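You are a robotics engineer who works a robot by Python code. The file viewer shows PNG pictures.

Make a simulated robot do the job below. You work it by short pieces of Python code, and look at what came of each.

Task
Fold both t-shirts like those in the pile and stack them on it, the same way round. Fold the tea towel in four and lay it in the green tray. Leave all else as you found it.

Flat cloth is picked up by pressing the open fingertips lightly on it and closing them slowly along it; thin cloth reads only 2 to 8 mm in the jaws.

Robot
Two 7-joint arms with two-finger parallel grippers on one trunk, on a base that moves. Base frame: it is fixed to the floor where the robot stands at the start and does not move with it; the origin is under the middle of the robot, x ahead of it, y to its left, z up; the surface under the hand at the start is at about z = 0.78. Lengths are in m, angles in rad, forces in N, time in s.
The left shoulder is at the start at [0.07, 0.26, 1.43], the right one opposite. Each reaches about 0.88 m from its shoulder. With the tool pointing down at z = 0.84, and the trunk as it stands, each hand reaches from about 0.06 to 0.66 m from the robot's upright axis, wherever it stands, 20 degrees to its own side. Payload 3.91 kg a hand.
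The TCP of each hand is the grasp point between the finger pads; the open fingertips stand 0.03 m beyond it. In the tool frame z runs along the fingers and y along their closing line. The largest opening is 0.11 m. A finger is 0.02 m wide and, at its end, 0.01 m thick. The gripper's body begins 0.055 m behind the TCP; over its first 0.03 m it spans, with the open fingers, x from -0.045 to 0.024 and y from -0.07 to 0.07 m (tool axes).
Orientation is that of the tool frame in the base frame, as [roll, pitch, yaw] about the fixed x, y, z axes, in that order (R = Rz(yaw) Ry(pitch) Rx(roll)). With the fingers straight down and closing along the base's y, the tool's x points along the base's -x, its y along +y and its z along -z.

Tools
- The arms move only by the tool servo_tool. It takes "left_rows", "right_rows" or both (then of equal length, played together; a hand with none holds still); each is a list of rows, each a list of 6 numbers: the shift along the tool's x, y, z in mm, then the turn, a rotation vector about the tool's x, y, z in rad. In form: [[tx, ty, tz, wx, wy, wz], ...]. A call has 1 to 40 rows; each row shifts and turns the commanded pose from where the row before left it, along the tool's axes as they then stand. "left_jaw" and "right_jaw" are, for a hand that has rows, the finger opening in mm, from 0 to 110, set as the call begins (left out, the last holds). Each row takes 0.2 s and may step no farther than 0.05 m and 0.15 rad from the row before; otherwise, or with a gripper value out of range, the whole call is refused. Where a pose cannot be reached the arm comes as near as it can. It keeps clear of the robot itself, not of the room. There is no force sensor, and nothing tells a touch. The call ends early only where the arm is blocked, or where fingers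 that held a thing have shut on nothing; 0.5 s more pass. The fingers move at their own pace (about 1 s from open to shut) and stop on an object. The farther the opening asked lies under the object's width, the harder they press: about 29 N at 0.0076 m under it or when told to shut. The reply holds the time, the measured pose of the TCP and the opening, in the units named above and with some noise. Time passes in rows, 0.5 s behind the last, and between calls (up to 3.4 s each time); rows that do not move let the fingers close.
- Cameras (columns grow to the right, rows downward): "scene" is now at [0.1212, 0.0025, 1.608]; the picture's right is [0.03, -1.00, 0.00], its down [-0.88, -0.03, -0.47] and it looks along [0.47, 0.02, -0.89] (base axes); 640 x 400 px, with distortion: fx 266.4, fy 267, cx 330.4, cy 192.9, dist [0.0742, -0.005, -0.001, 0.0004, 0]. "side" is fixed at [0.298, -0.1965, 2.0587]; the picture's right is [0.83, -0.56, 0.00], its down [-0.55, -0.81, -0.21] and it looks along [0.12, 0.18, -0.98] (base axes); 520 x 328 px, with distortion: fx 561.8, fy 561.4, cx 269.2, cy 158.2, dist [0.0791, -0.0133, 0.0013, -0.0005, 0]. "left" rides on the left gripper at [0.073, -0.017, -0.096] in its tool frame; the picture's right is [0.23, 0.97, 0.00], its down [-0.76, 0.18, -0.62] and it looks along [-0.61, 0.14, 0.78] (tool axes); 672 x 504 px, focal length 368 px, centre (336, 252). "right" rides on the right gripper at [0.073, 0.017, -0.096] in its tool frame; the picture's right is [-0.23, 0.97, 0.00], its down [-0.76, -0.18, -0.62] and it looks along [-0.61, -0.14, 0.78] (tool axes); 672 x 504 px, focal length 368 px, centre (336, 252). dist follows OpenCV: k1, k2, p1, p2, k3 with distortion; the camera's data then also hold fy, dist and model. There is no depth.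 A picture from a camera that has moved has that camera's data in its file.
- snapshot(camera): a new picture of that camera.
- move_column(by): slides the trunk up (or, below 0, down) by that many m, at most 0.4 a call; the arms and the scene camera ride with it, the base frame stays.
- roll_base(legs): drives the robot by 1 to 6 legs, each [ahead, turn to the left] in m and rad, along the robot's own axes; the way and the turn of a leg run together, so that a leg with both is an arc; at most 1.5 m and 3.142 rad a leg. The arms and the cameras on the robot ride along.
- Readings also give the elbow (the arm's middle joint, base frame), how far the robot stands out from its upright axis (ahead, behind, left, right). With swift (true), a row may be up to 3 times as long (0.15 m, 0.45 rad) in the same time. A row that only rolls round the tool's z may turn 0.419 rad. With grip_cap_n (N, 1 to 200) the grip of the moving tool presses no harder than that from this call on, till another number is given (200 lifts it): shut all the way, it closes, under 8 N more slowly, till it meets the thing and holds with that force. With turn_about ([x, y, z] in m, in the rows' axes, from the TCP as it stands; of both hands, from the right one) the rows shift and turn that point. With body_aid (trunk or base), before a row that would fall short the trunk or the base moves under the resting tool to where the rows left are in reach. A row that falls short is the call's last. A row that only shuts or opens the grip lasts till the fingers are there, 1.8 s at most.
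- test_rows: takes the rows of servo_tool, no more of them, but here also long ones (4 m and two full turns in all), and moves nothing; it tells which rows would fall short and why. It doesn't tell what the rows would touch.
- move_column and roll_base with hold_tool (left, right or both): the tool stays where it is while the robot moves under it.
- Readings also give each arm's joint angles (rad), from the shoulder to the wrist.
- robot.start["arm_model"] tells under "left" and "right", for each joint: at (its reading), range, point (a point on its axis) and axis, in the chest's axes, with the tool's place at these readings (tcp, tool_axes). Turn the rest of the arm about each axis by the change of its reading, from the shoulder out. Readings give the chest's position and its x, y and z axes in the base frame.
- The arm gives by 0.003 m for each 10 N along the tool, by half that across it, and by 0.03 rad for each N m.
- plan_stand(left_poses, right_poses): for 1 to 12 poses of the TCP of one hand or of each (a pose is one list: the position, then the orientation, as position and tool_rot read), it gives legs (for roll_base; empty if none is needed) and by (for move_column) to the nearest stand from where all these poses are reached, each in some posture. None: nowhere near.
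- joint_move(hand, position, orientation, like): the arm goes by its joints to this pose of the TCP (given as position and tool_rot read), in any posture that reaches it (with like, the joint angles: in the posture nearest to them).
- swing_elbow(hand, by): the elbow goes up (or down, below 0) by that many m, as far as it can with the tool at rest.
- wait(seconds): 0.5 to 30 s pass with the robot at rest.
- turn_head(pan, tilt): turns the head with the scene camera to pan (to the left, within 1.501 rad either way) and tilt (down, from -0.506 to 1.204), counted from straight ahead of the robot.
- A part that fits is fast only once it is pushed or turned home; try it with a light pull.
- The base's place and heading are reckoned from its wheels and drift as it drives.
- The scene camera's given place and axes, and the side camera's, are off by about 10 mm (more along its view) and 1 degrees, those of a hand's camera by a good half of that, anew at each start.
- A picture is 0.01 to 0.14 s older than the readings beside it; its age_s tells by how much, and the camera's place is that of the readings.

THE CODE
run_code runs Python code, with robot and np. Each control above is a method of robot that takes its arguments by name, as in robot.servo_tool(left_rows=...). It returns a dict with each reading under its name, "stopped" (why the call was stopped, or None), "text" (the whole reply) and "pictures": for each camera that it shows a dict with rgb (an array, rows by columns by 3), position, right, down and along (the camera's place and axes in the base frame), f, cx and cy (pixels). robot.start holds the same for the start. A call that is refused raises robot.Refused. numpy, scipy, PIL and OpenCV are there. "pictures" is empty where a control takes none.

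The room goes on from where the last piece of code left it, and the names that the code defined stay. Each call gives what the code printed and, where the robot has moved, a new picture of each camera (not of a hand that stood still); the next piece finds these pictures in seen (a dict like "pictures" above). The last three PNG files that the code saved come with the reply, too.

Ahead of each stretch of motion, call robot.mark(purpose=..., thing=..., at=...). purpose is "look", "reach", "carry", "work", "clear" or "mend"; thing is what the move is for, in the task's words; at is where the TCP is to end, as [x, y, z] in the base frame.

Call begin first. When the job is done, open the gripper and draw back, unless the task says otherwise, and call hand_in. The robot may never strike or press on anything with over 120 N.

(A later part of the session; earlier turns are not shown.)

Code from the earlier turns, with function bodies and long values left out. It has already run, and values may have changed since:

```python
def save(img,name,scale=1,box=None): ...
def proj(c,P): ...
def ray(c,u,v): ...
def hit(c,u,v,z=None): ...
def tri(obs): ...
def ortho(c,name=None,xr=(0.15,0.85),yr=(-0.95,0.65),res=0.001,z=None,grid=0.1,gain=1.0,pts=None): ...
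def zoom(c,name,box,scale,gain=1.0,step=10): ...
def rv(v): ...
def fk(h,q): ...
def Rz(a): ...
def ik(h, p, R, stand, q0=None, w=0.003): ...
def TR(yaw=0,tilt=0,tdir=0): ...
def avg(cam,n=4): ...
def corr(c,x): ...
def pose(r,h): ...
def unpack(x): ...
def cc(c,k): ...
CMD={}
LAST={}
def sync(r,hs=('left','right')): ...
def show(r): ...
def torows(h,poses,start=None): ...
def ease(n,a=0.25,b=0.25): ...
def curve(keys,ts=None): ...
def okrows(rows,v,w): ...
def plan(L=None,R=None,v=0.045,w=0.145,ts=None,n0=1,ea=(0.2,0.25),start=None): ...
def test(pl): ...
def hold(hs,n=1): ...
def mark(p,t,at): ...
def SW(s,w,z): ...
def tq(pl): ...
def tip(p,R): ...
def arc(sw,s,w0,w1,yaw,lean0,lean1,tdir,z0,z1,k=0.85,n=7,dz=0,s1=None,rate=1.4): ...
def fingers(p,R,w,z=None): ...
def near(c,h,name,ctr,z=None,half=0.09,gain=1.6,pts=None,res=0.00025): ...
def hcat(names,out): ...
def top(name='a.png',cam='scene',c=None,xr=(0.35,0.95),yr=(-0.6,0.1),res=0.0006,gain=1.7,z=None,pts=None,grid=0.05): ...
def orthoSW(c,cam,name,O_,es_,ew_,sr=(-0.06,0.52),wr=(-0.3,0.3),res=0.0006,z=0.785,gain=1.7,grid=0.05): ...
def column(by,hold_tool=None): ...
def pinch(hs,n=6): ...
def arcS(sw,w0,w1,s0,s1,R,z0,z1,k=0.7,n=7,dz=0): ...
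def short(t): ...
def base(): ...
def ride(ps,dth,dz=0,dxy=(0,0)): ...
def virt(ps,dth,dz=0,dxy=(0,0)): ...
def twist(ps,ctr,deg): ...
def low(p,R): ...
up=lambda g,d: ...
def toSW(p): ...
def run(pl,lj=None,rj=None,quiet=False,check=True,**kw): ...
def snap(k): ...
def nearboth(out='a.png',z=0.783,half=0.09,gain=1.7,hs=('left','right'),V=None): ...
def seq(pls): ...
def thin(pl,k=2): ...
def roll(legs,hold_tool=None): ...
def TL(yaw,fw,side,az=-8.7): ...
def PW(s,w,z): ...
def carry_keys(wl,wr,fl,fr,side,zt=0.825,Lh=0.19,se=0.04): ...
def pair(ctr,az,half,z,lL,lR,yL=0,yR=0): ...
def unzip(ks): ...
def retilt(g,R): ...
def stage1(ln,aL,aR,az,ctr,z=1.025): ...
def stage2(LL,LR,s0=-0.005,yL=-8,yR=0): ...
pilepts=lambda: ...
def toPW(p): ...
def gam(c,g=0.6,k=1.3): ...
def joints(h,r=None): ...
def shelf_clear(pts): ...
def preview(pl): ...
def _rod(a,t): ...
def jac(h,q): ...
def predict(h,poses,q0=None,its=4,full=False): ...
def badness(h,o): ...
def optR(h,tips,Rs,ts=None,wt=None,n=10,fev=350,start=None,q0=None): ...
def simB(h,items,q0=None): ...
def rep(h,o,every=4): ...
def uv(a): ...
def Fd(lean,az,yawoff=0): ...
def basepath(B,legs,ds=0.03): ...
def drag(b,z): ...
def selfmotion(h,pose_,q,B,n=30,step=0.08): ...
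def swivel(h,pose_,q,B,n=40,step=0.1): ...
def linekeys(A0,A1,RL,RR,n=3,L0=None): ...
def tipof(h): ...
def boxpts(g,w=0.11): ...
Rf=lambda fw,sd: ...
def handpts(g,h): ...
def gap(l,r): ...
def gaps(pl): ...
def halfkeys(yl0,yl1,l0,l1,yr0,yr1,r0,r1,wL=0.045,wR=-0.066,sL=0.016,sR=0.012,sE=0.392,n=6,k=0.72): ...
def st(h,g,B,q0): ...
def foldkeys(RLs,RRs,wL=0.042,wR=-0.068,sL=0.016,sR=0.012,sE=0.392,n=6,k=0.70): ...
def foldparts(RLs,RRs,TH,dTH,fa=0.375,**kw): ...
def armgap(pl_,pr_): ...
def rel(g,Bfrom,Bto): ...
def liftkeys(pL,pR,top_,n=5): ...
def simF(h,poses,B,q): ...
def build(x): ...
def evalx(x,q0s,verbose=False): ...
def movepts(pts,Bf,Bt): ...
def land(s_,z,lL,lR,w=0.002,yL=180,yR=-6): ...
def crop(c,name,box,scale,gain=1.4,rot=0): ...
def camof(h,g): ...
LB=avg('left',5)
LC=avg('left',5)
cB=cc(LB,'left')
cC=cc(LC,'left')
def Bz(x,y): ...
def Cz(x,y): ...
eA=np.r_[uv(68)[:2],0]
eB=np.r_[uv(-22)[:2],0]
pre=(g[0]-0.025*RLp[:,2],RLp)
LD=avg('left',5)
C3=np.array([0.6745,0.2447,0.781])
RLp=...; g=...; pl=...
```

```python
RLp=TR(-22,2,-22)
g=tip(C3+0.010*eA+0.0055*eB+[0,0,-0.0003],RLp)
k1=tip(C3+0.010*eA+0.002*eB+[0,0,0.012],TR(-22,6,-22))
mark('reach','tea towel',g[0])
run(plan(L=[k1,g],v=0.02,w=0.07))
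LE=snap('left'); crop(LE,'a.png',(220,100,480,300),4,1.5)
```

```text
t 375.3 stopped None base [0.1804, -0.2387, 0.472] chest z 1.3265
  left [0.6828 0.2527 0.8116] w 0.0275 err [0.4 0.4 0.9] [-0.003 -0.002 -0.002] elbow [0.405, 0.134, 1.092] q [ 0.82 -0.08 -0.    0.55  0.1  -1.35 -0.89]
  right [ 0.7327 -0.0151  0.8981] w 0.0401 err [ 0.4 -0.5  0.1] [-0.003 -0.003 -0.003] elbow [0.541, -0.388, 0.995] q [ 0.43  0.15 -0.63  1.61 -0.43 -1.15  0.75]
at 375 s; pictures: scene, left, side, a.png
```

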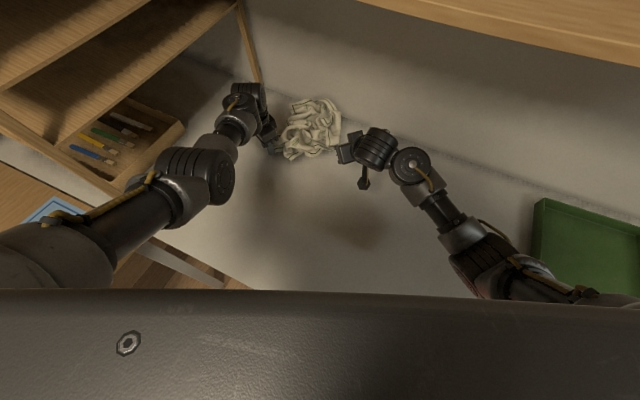

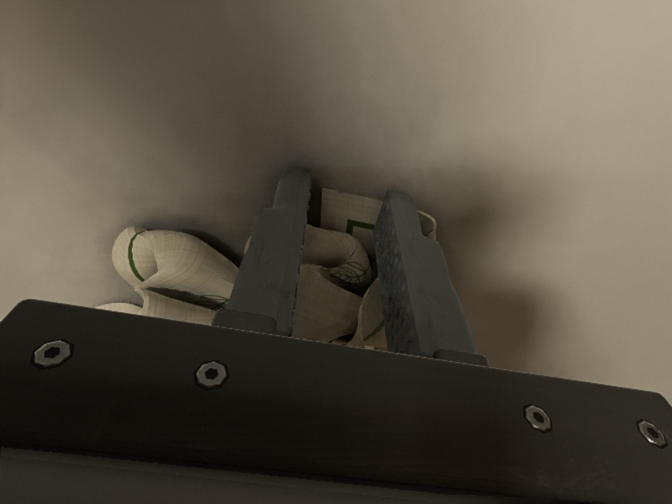

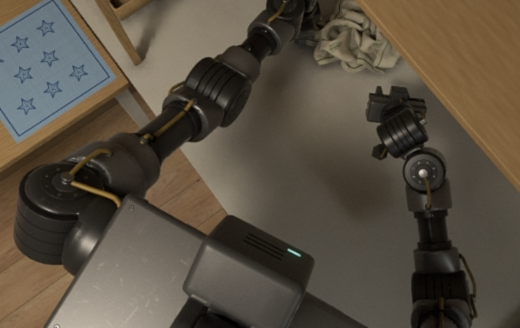

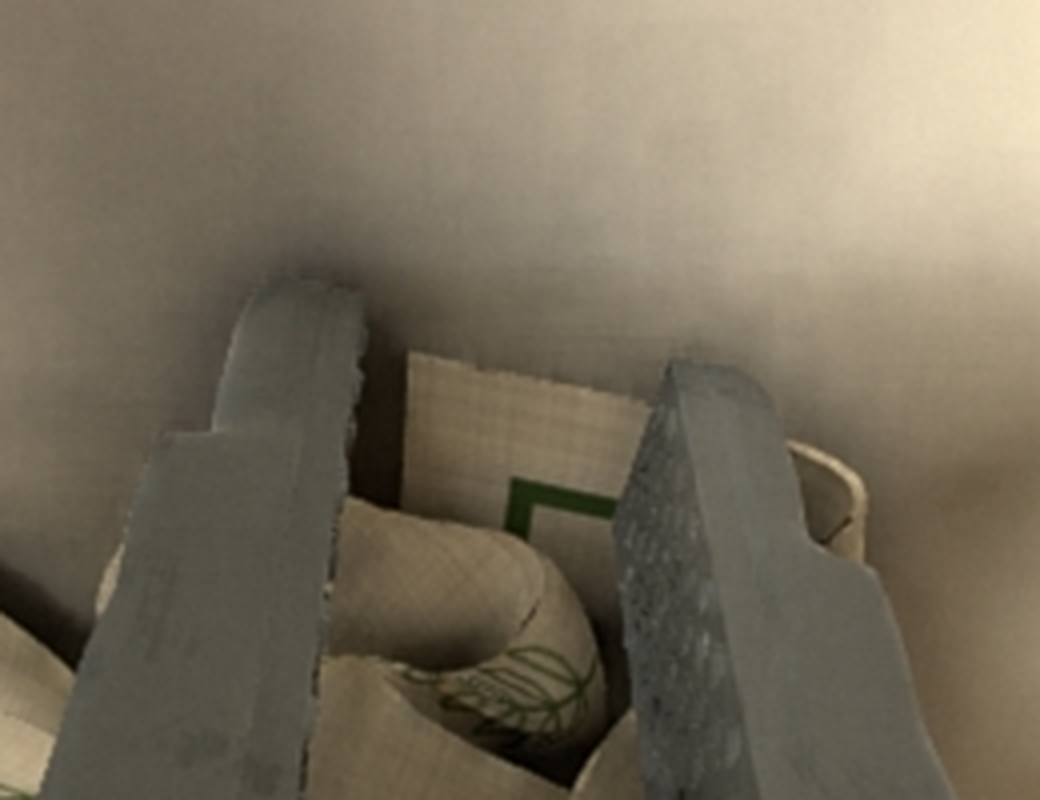

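```python
def slide_pinch(d,n=6):
    pl={h:[(CMD[h][0]+np.array(v)*min(1,(i+1)/(n-1)),CMD[h][1]) for i in range(n)] for h,v in d.items()}
    j={('lj' if h=='left' else 'rj'):0 for h in d}
    r=run(pl,grip_cap_n=7.5,quiet=True,**j); print('slow',[r[h+'_grip_width'] for h in d])
    return run(hold(list(d),2),grip_cap_n=25,**j)
mark('reach','tea towel',CMD['left'][0]+0.006*eA)
slide_pinch({'left':0.006*eA})
LE=snap('left'); crop(LE,'a.png',(220,100,480,300),4,1.5)
```

```text
slow [0.0]
t 377.6 stopped None base [0.1804, -0.2387, 0.472] chest z 1.3265
  left [0.6852 0.2582 0.8118] w 0.0 err [0.6 0.3 1.1] [ 0.001 -0.003 -0.002] elbow [0.41, 0.14, 1.101] q [ 0.85 -0.07 -0.    0.49  0.09 -1.32 -0.89]
  right [ 0.7327 -0.0152  0.898 ] w 0.0401 err [ 0.4 -0.6  0. ] [-0.003 -0.003 -0.003] elbow [0.541, -0.388, 0.995] q [ 0.43  0.15 -0.63  1.6  -0.43 -1.15  0.75]
at 378 s; pictures: scene, left, side, a.png
```

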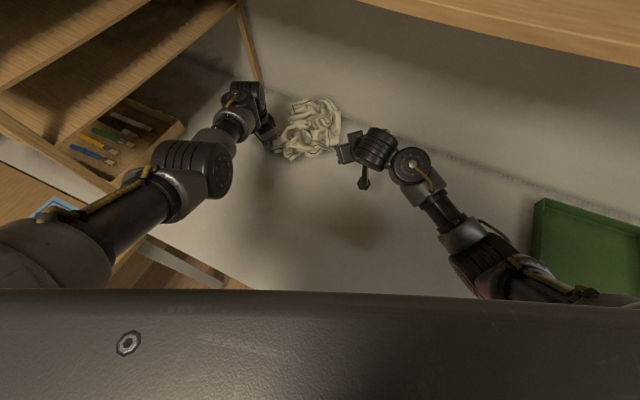

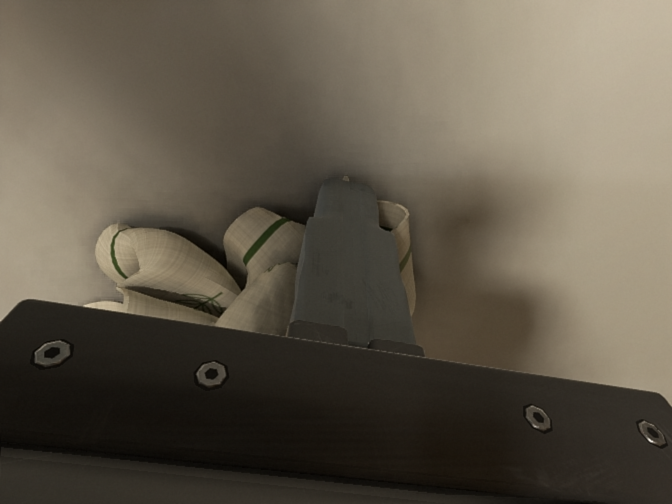

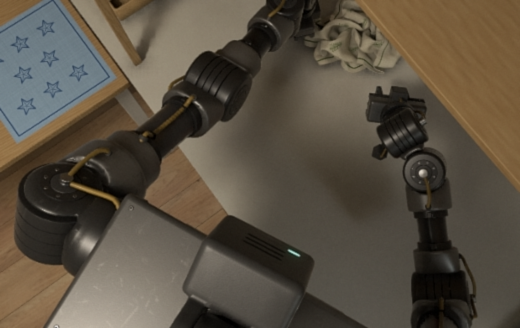

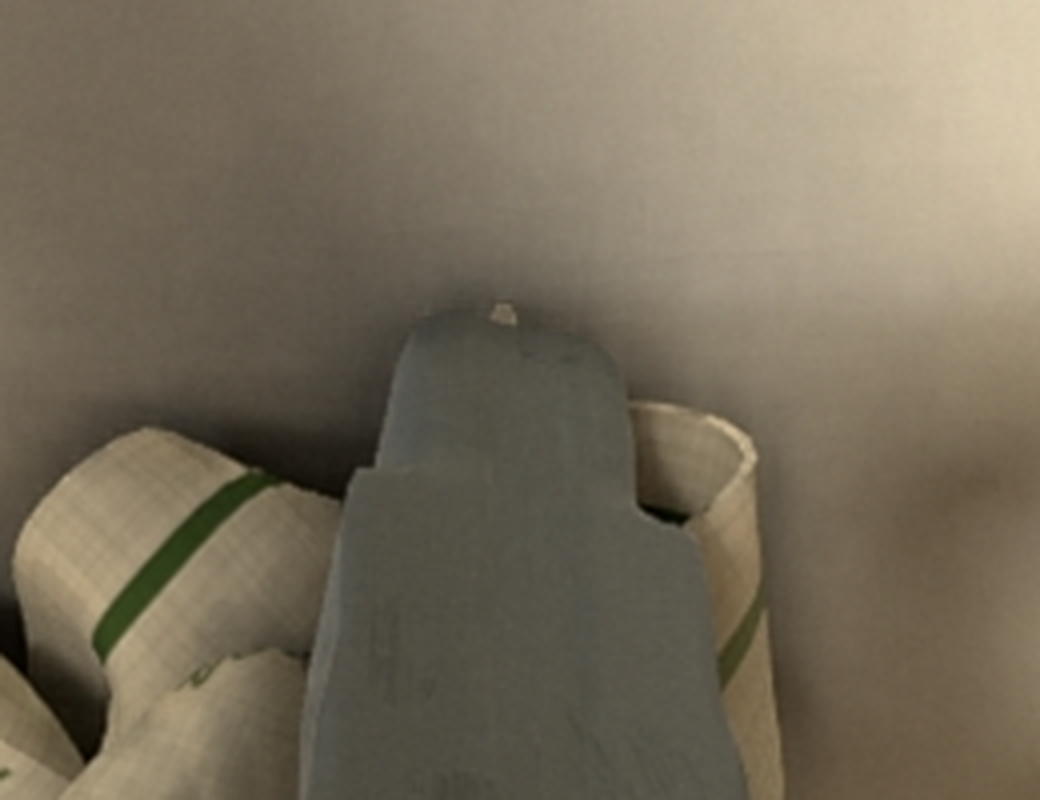

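```python
g=tip((0.635,0.25,0.805),TR(-26,15,5))
mark('work','tea towel',g[0])
pl=plan(L=[tip((0.672,0.257,0.795),TR(-23,6,-10)),g],v=0.025,w=0.1); preview(pl)
run(pl)
LE=snap('left'); crop(LE,'a.png',(180,100,520,340),3,1.5)
```

```text
left q [ 0.45 -0.08  0.09  1.28  0.04 -1.49 -1.03] elbow [0.31 0.09 1.  ] clear shelf/rack/table [0.226 0.106 0.16 ] q6 min -1.49
t 378.8 stopped None base [0.1804, -0.2387, 0.472] chest z 1.3265
  left [0.6271 0.2498 0.8347] w 0.0 err [-0.2  0.5  0.7] [-0.    -0.001  0.002] elbow [0.31, 0.088, 1.0] q [ 0.45 -0.08  0.09  1.29  0.02 -1.49 -1.01]
  right [ 0.7323 -0.0148  0.8982] w 0.0401 err [-0.  -0.2  0.2] [-0.003 -0.003 -0.003] elbow [0.541, -0.388, 0.995] q [ 0.43  0.15 -0.63  1.6  -0.43 -1.16  0.75]
at 379 s; pictures: scene, left, side, a.png
```

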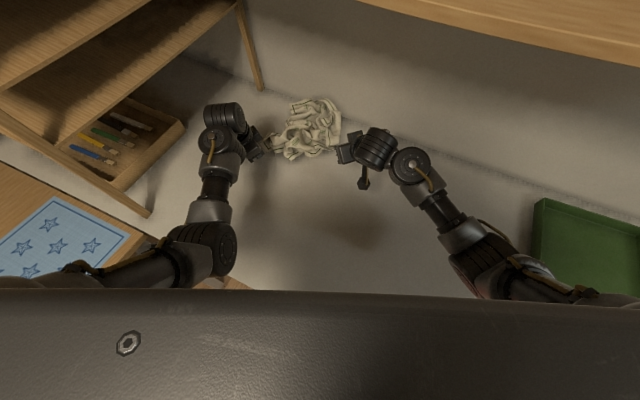

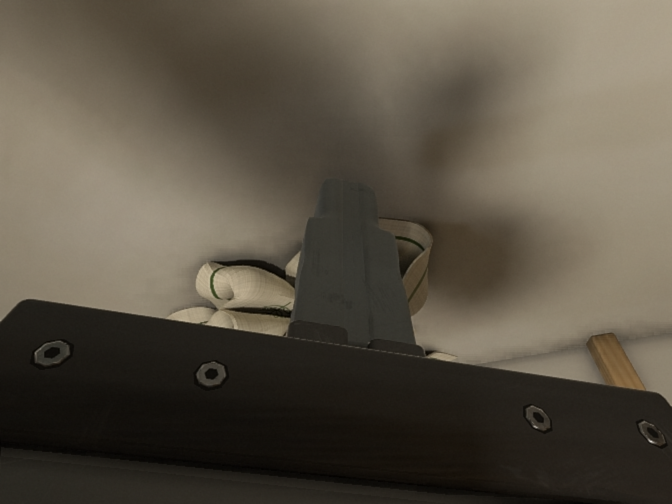

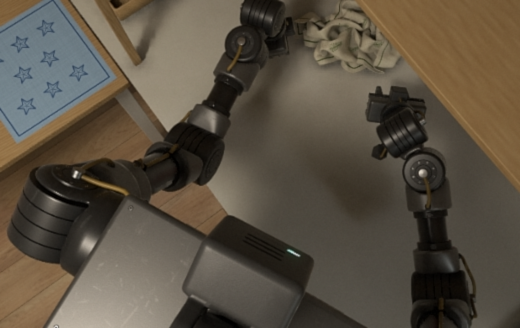

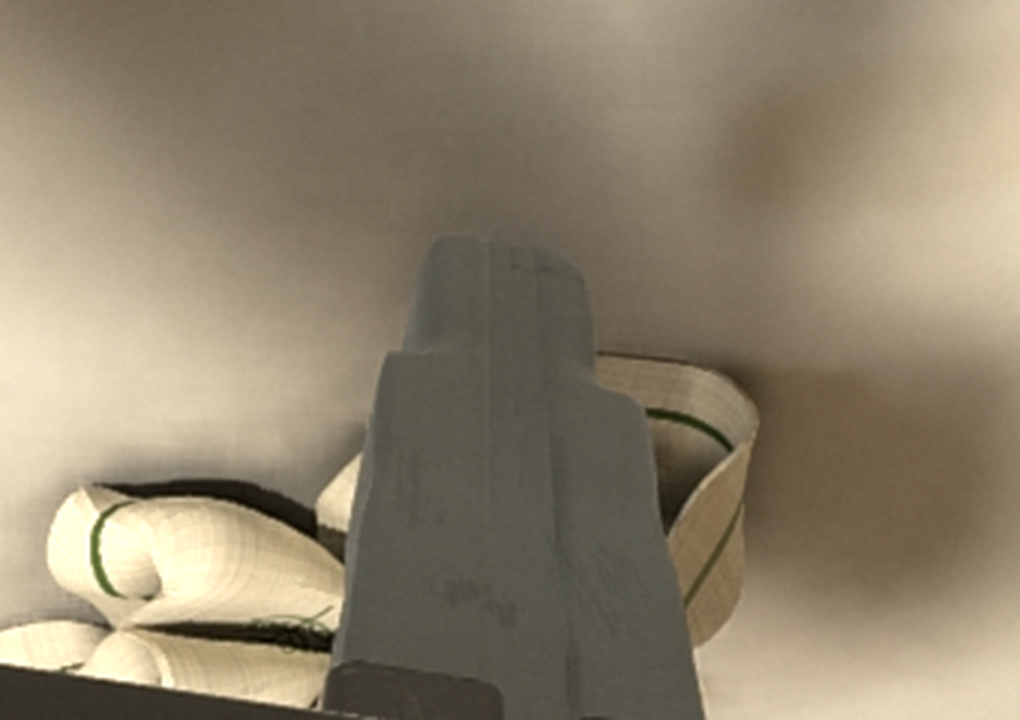

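```python
LE=avg('left',4); near(LE,'left','a.png',(0.69,0.25),z=0.783,half=0.07,gain=1.5,res=0.00016)
DE=avg('side',6); crop(DE,'b.png',(260,0,410,100),8,1.3)
RE=avg('right',4); crop(RE,'c.png',(440,20,672,220),5,1.3)
```

```text
at 379 s; pictures: a.png, b.png, c.png
```

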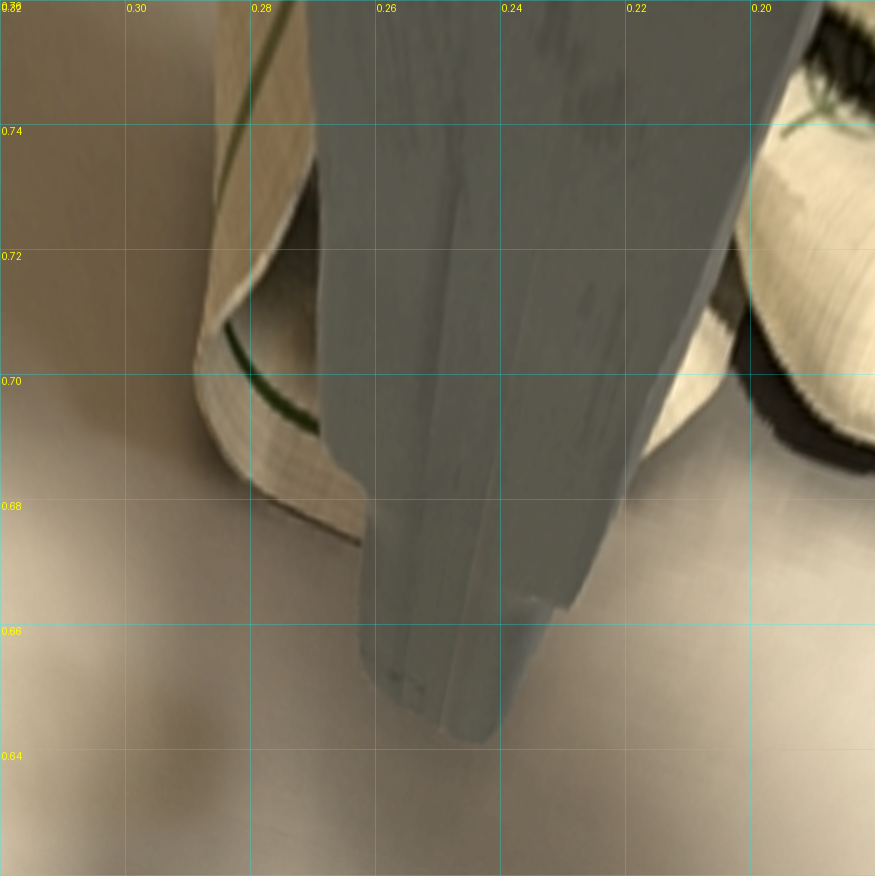

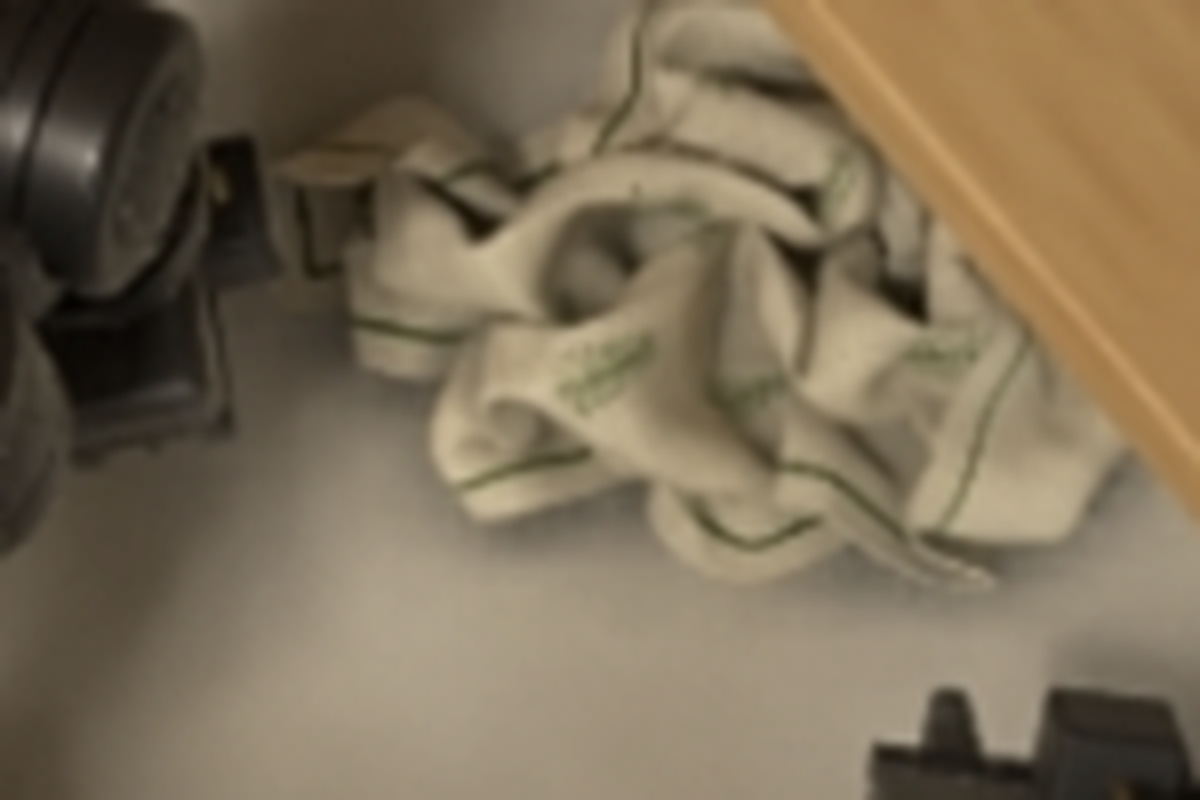

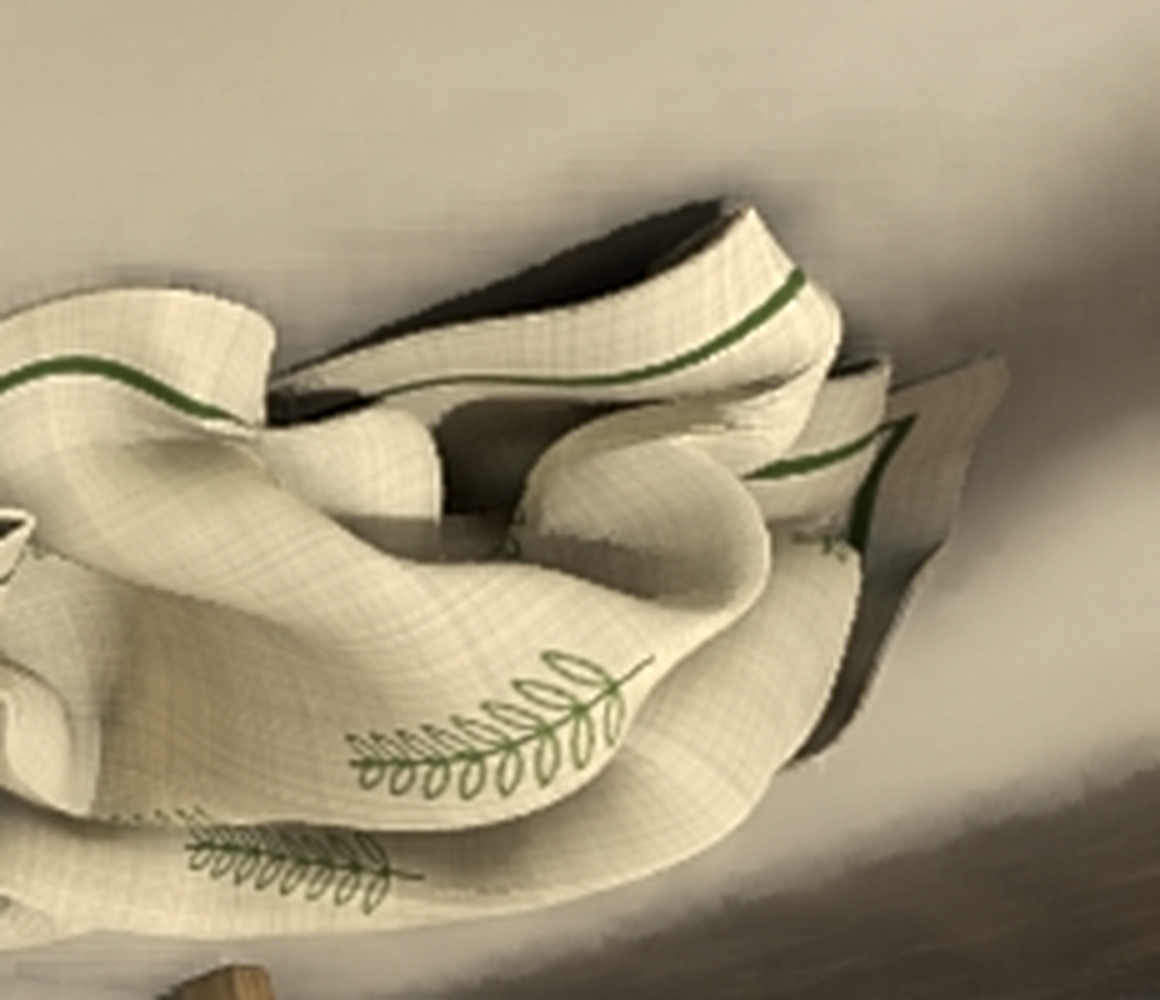

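```python
C3=np.array([0.668,0.250,0.781])
RLp=TR(-20,3,-20); eA=np.r_[uv(70)[:2],0]; eB=np.r_[uv(-20)[:2],0]
g=tip(C3+0.023*eA+0.008*eB+[0,0,-0.0003],RLp)
pre=tip(C3+0.023*eA+0.002*eB+[0,0,0.03],TR(-20,7,-20))
mark('mend','tea towel',g[0])
pl=plan(L=[pre],v=0.02,w=0.08,n0=5); preview(pl)
run(pl,lj=50,grip_cap_n=200)
LD=avg('left',4)
near(LD,'left','a.png',(0.685,0.265),z=0.783,half=0.05,gain=1.5,res=0.00012,pts=fingers(*g,0.050))
```

```text
left q [ 0.73 -0.06  0.08  0.83  0.08 -1.47 -0.93] elbow [0.38 0.13 1.07] clear shelf/rack/table [0.216 0.087 0.166] q6 min -1.51
t 380.2 stopped None base [0.1804, -0.2387, 0.472] chest z 1.3265
  left [0.6748 0.2719 0.8411] w 0.0505 err [ 0.5 -0.3  0.3] [-0.001  0.003 -0.002] elbow [0.382, 0.133, 1.066] q [ 0.73 -0.06  0.08  0.83  0.08 -1.48 -0.92]
  right [ 0.7328 -0.0148  0.8979] w 0.0401 err [ 0.5 -0.2 -0.1] [-0.003 -0.003 -0.003] elbow [0.541, -0.388, 0.995] q [ 0.43  0.15 -0.63  1.61 -0.42 -1.16  0.75]
at 380 s; pictures: scene, left, side, a.png
```

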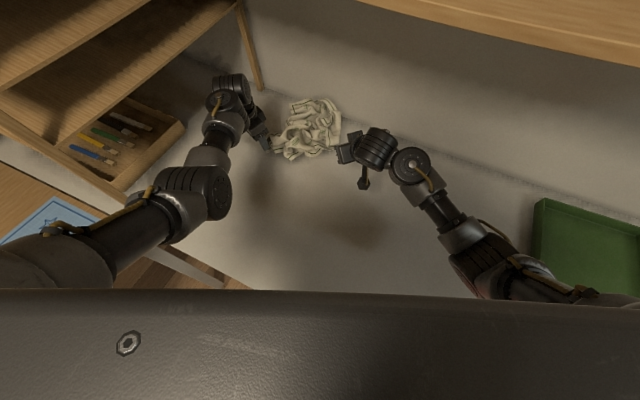

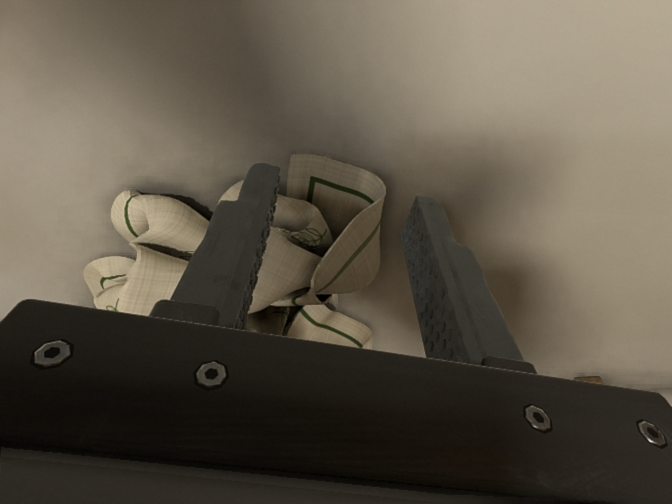

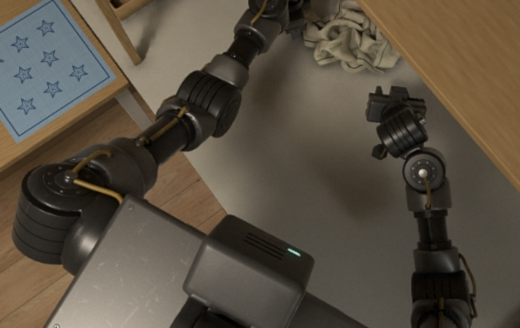

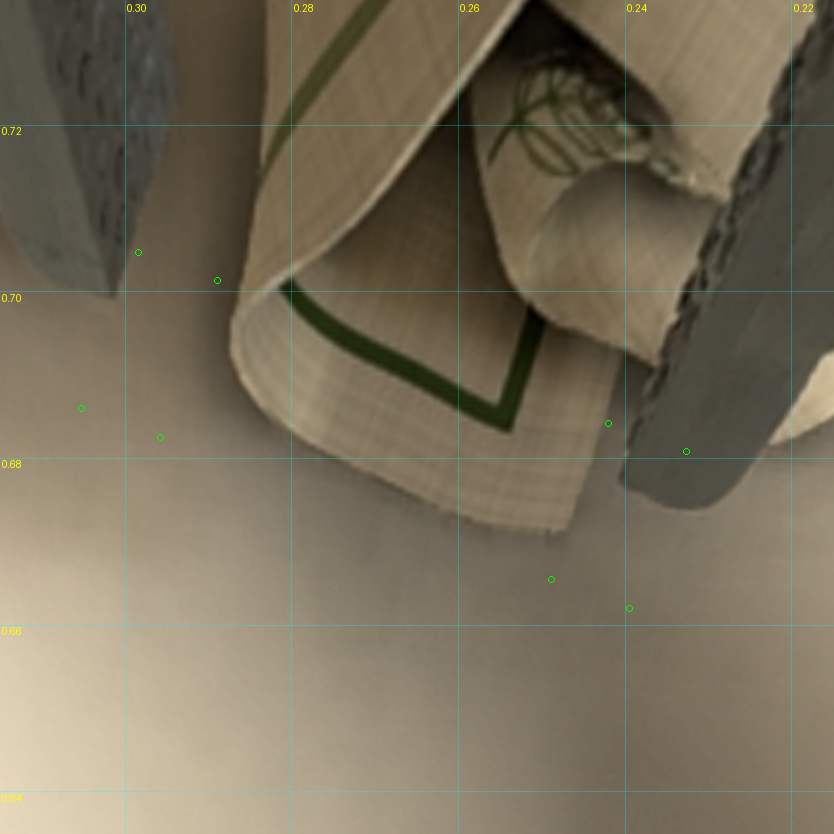

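```python
C3=np.array([0.671,0.247,0.781])
g=tip(C3+0.0228*eA+0.008*eB+[0,0,-0.0008],RLp)
mark('mend','tea towel',g[0])
run(plan(L=[g],v=0.015,w=0.05),quiet=True)
print(np.round((pose(LAST,'left')[0]-g[0])*1000,1))
LE=snap('left'); crop(LE,'a.png',(220,100,480,300),4,1.5)
slide_pinch({'left':-0.004*eA})
LE=snap('left'); crop(LE,'b.png',(220,100,480,300),4,1.5)
```

```text
[ 0.3 -0.1  0.3]
slow [0.0117]
t 386.0 stopped None base [0.1804, -0.2387, 0.472] chest z 1.3265
  left [0.6835 0.2619 0.8104] w 0.0032 err [ 0.  -0.6  0.2] [0.002 0.007 0.001] elbow [0.408, 0.141, 1.099] q [ 0.84 -0.07  0.01  0.5   0.09 -1.31 -0.87]
  right [ 0.7324 -0.0149  0.8981] w 0.0401 err [ 0.1 -0.3  0.1] [-0.003 -0.003 -0.003] elbow [0.541, -0.388, 0.995] q [ 0.43  0.15 -0.63  1.6  -0.43 -1.16  0.75]
at 386 s; pictures: scene, left, side, a.png, b.png
```

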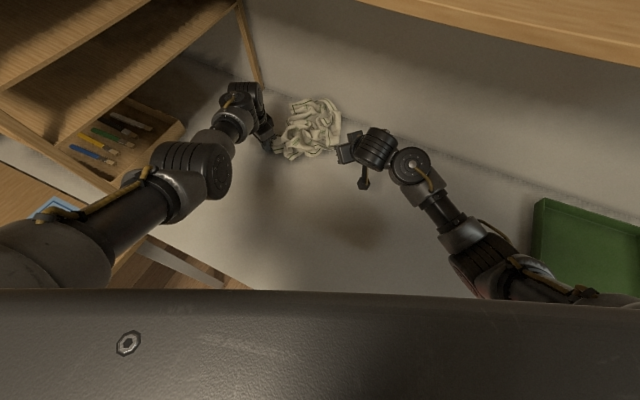

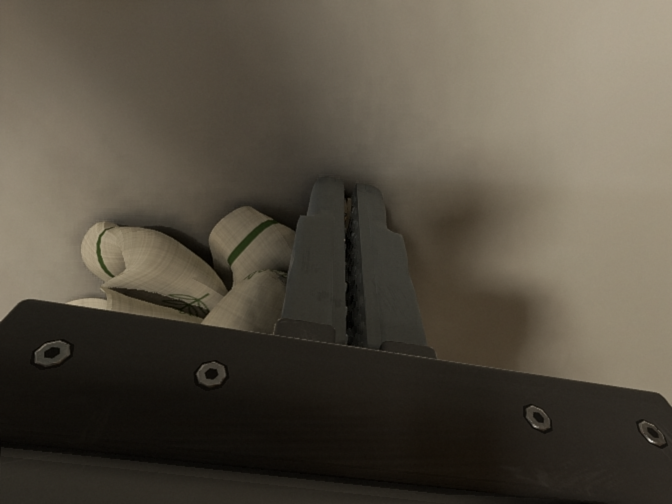

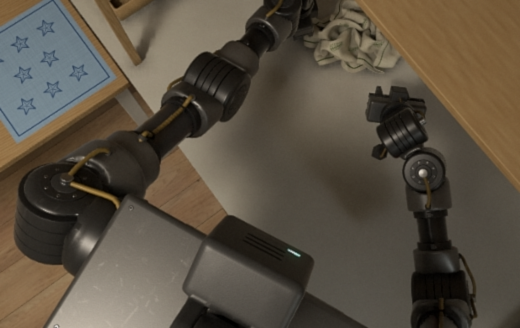

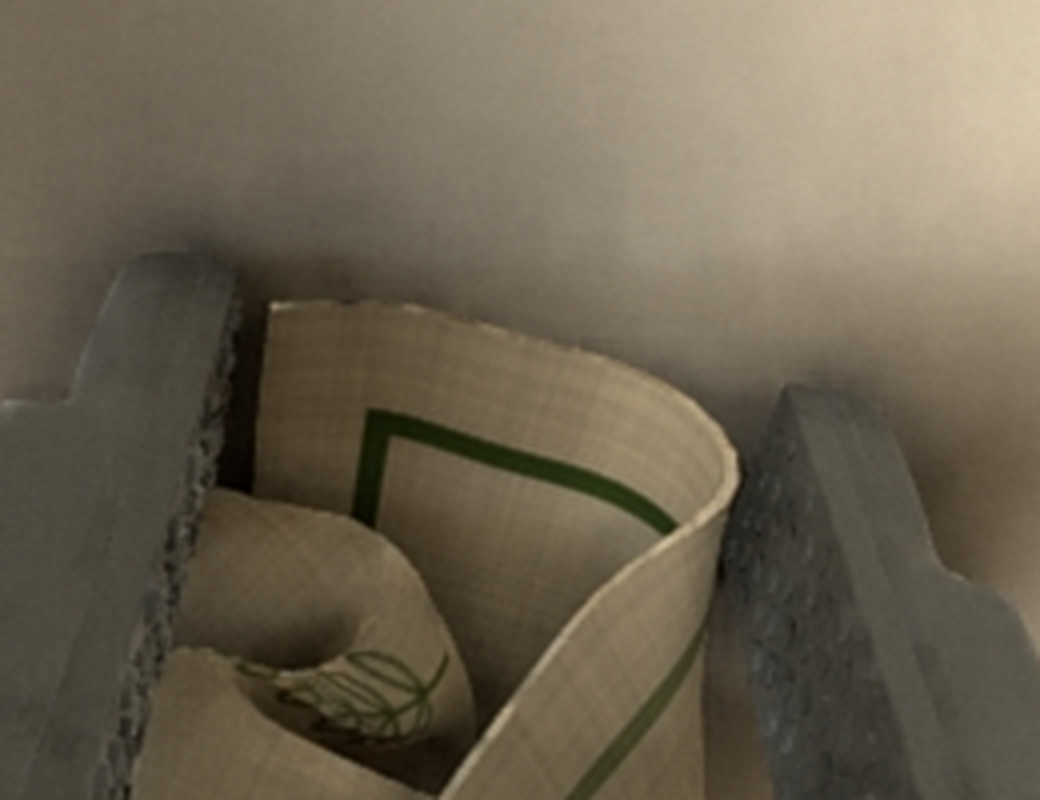

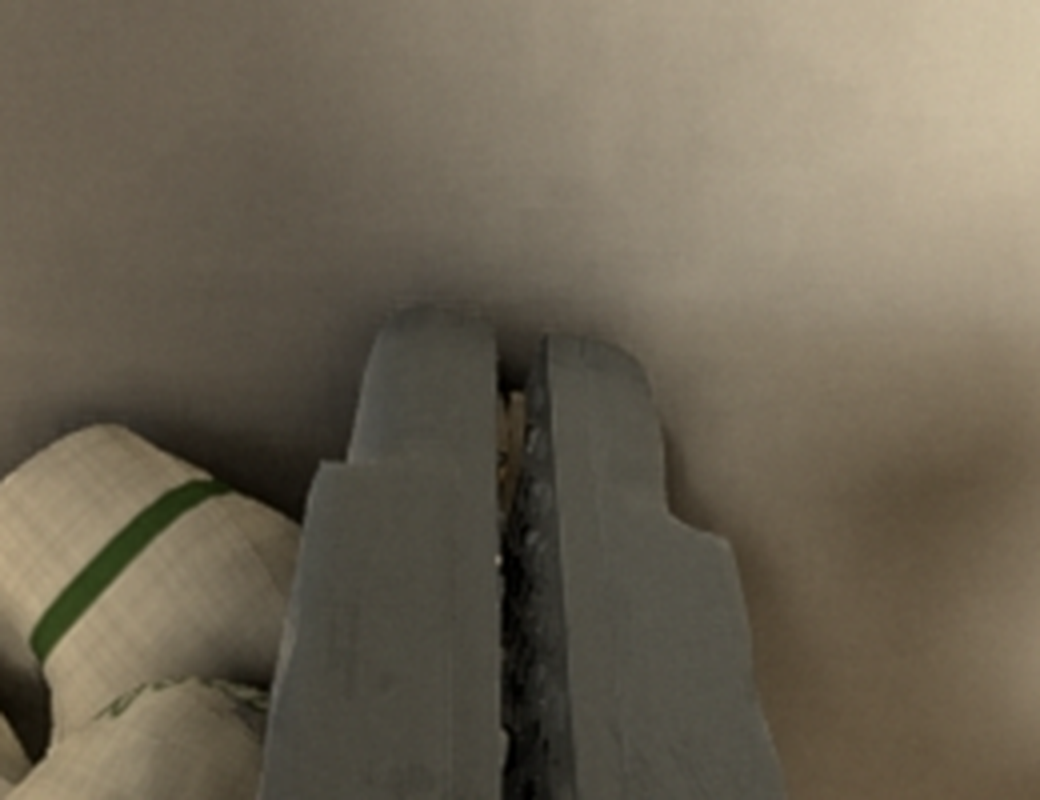

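```python
g=tip((0.43,0.18,0.825),TR(-15,33,15))
pl=plan(L=[tip((0.64,0.255,0.805),TR(-20,16,5)),tip((0.54,0.225,0.82),TR(-17,28,12)),g],v=0.035,w=0.12); preview(pl); rep('left',predict('left',pl['left']),3)
mark('work','tea towel',g[0])
run(pl)
DE=avg('side',4); crop(DE,'a.png',(170,0,410,150),5.3,1.3)
RE=avg('right',3); crop(RE,'b.png',(250,0,672,260),3,1.3)
```

```text
left q [-0.04 -0.34  0.78  2.1  -1.43 -1.28 -0.12] elbow [ 0.18 -0.07  0.96] clear shelf/rack/table [0.219 0.102 0.122] q6 min -1.48
   l 0 [ 0.79 -0.07  0.02  0.62  0.09 -1.36 -0.88] elb [0.4  0.14 1.08] wr [0.67 0.26 1.  ] clr [0.22 0.1  0.17] e 0.001
   l 3 [ 0.44 -0.09  0.11  1.3   0.07 -1.47 -0.97] elb [0.31 0.08 1.  ] wr [0.57 0.25 1.02] clr [0.24 0.11 0.16] e 0.001
   l 6 [ 0.14 -0.21  0.27  1.76  0.   -1.45 -1.07] elb [ 0.23 -0.    0.96] wr [0.46 0.21 1.02] clr [0.27 0.15 0.12] e 0.0
   l 9 [ 0.03 -0.36  0.71  2.01 -1.12 -1.38 -0.39] elb [ 0.21 -0.06  0.97] wr [0.36 0.17 1.01] clr [0.33 0.18 0.13] e 0.001
   l 12 [-0.04 -0.34  0.78  2.1  -1.43 -1.28 -0.12] elb [ 0.18 -0.07  0.96] wr [0.31 0.15 1.01] clr [0.36 0.19 0.12] e 0.001
t 390.2 stopped None base [0.1804, -0.2387, 0.472] chest z 1.3272
  left [0.414  0.1759 0.8506] w 0.0032 err [-0.2  0.1  0.4] [ 0.003  0.006 -0.001] elbow [0.022, 0.184, 0.9981] q [-0.15  0.54 -0.25  2.13 -0.76 -1.11  0.57]
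  right [ 0.7324 -0.0148  0.8981] w 0.0401 err [ 0.1 -0.2  0.1] [-0.003 -0.003 -0.003] elbow [0.542, -0.388, 0.995] q [ 0.43  0.15 -0.64  1.6  -0.42 -1.15  0.75]
at 390 s; pictures: scene, left, side, a.png, b.png
```

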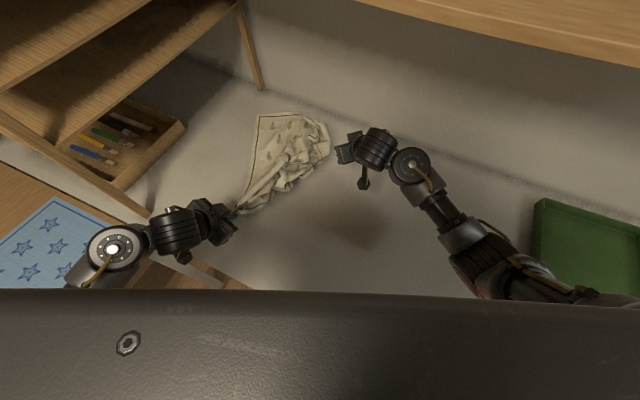

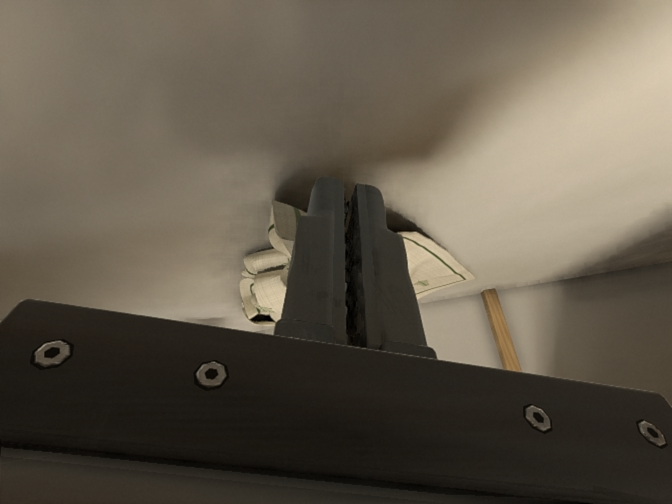

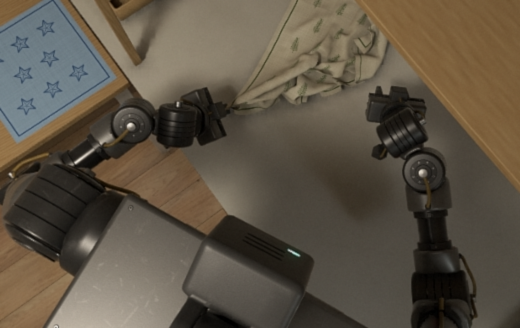

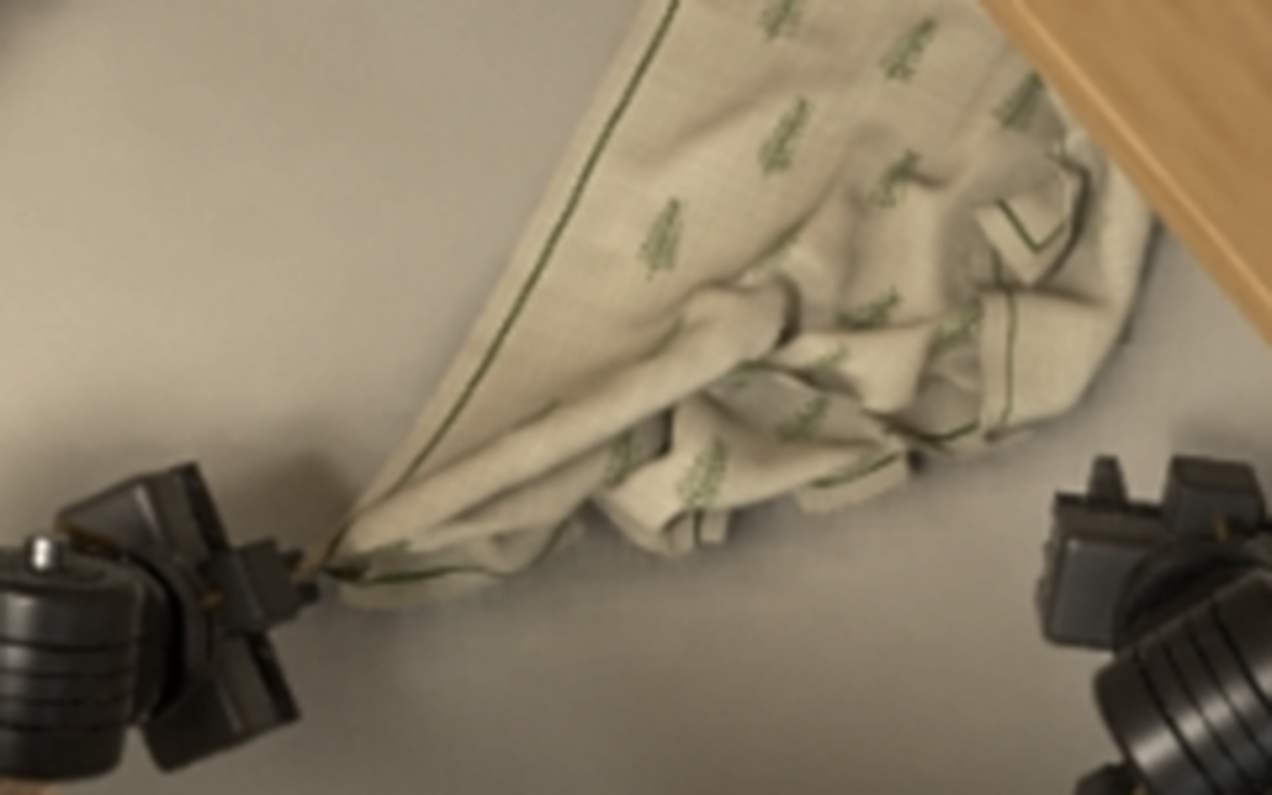

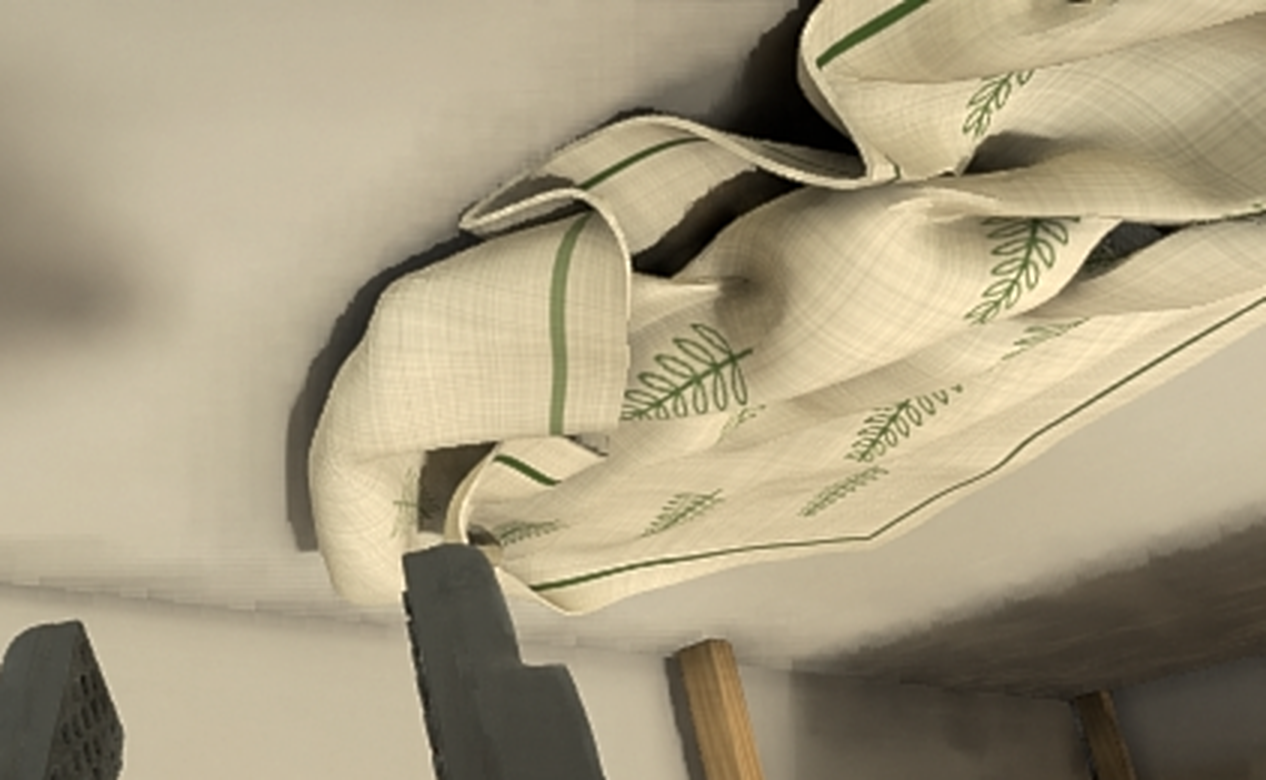

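```python
SE=avg('scene',6); DE=avg('side',8); LE=avg('left',3)
top('a.png','scene',SE,xr=(0.40,0.95),yr=(-0.02,0.38),res=0.0005,gain=1.4,z=0.785)
top('b.png','side',DE,xr=(0.40,0.95),yr=(-0.02,0.38),res=0.0005,gain=1.4,z=0.785)
hcat(['a.png','b.png'],'a.png')
print(hit(cc(RE,'right'),250+872/3,538/3,0.783), hit(cc(LE,'left'),474,279,0.783))
crop(DE,'b.png',(240,50,380,125),9,1.3)
```

```text
[0.7888 0.3584 0.783 ] [0.7999 0.3834 0.783 ]
at 390 s; pictures: b.png
```

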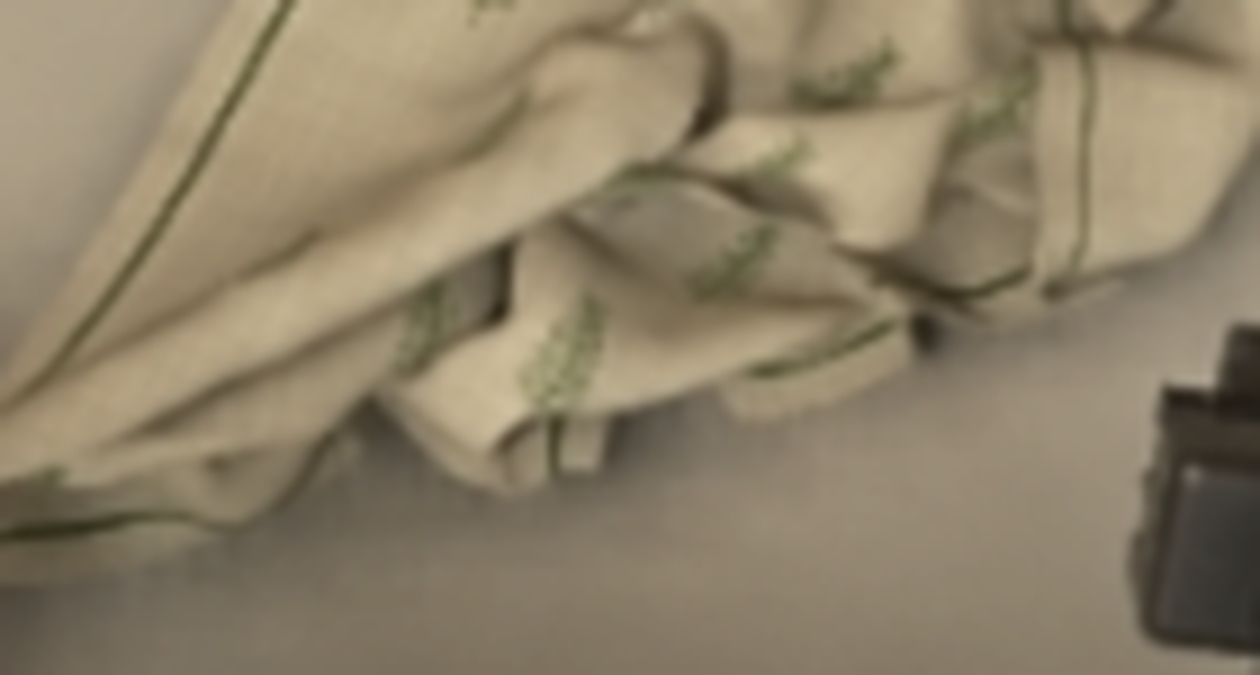

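```python
top('a.png','scene',SE,xr=(0.40,0.95),yr=(-0.02,0.42),res=0.0005,gain=1.4,z=0.785)
top('b.png','side',DE,xr=(0.40,0.95),yr=(-0.02,0.42),res=0.0005,gain=1.4,z=0.785)
```

```text
at 390 s; pictures: a.png, b.png
```

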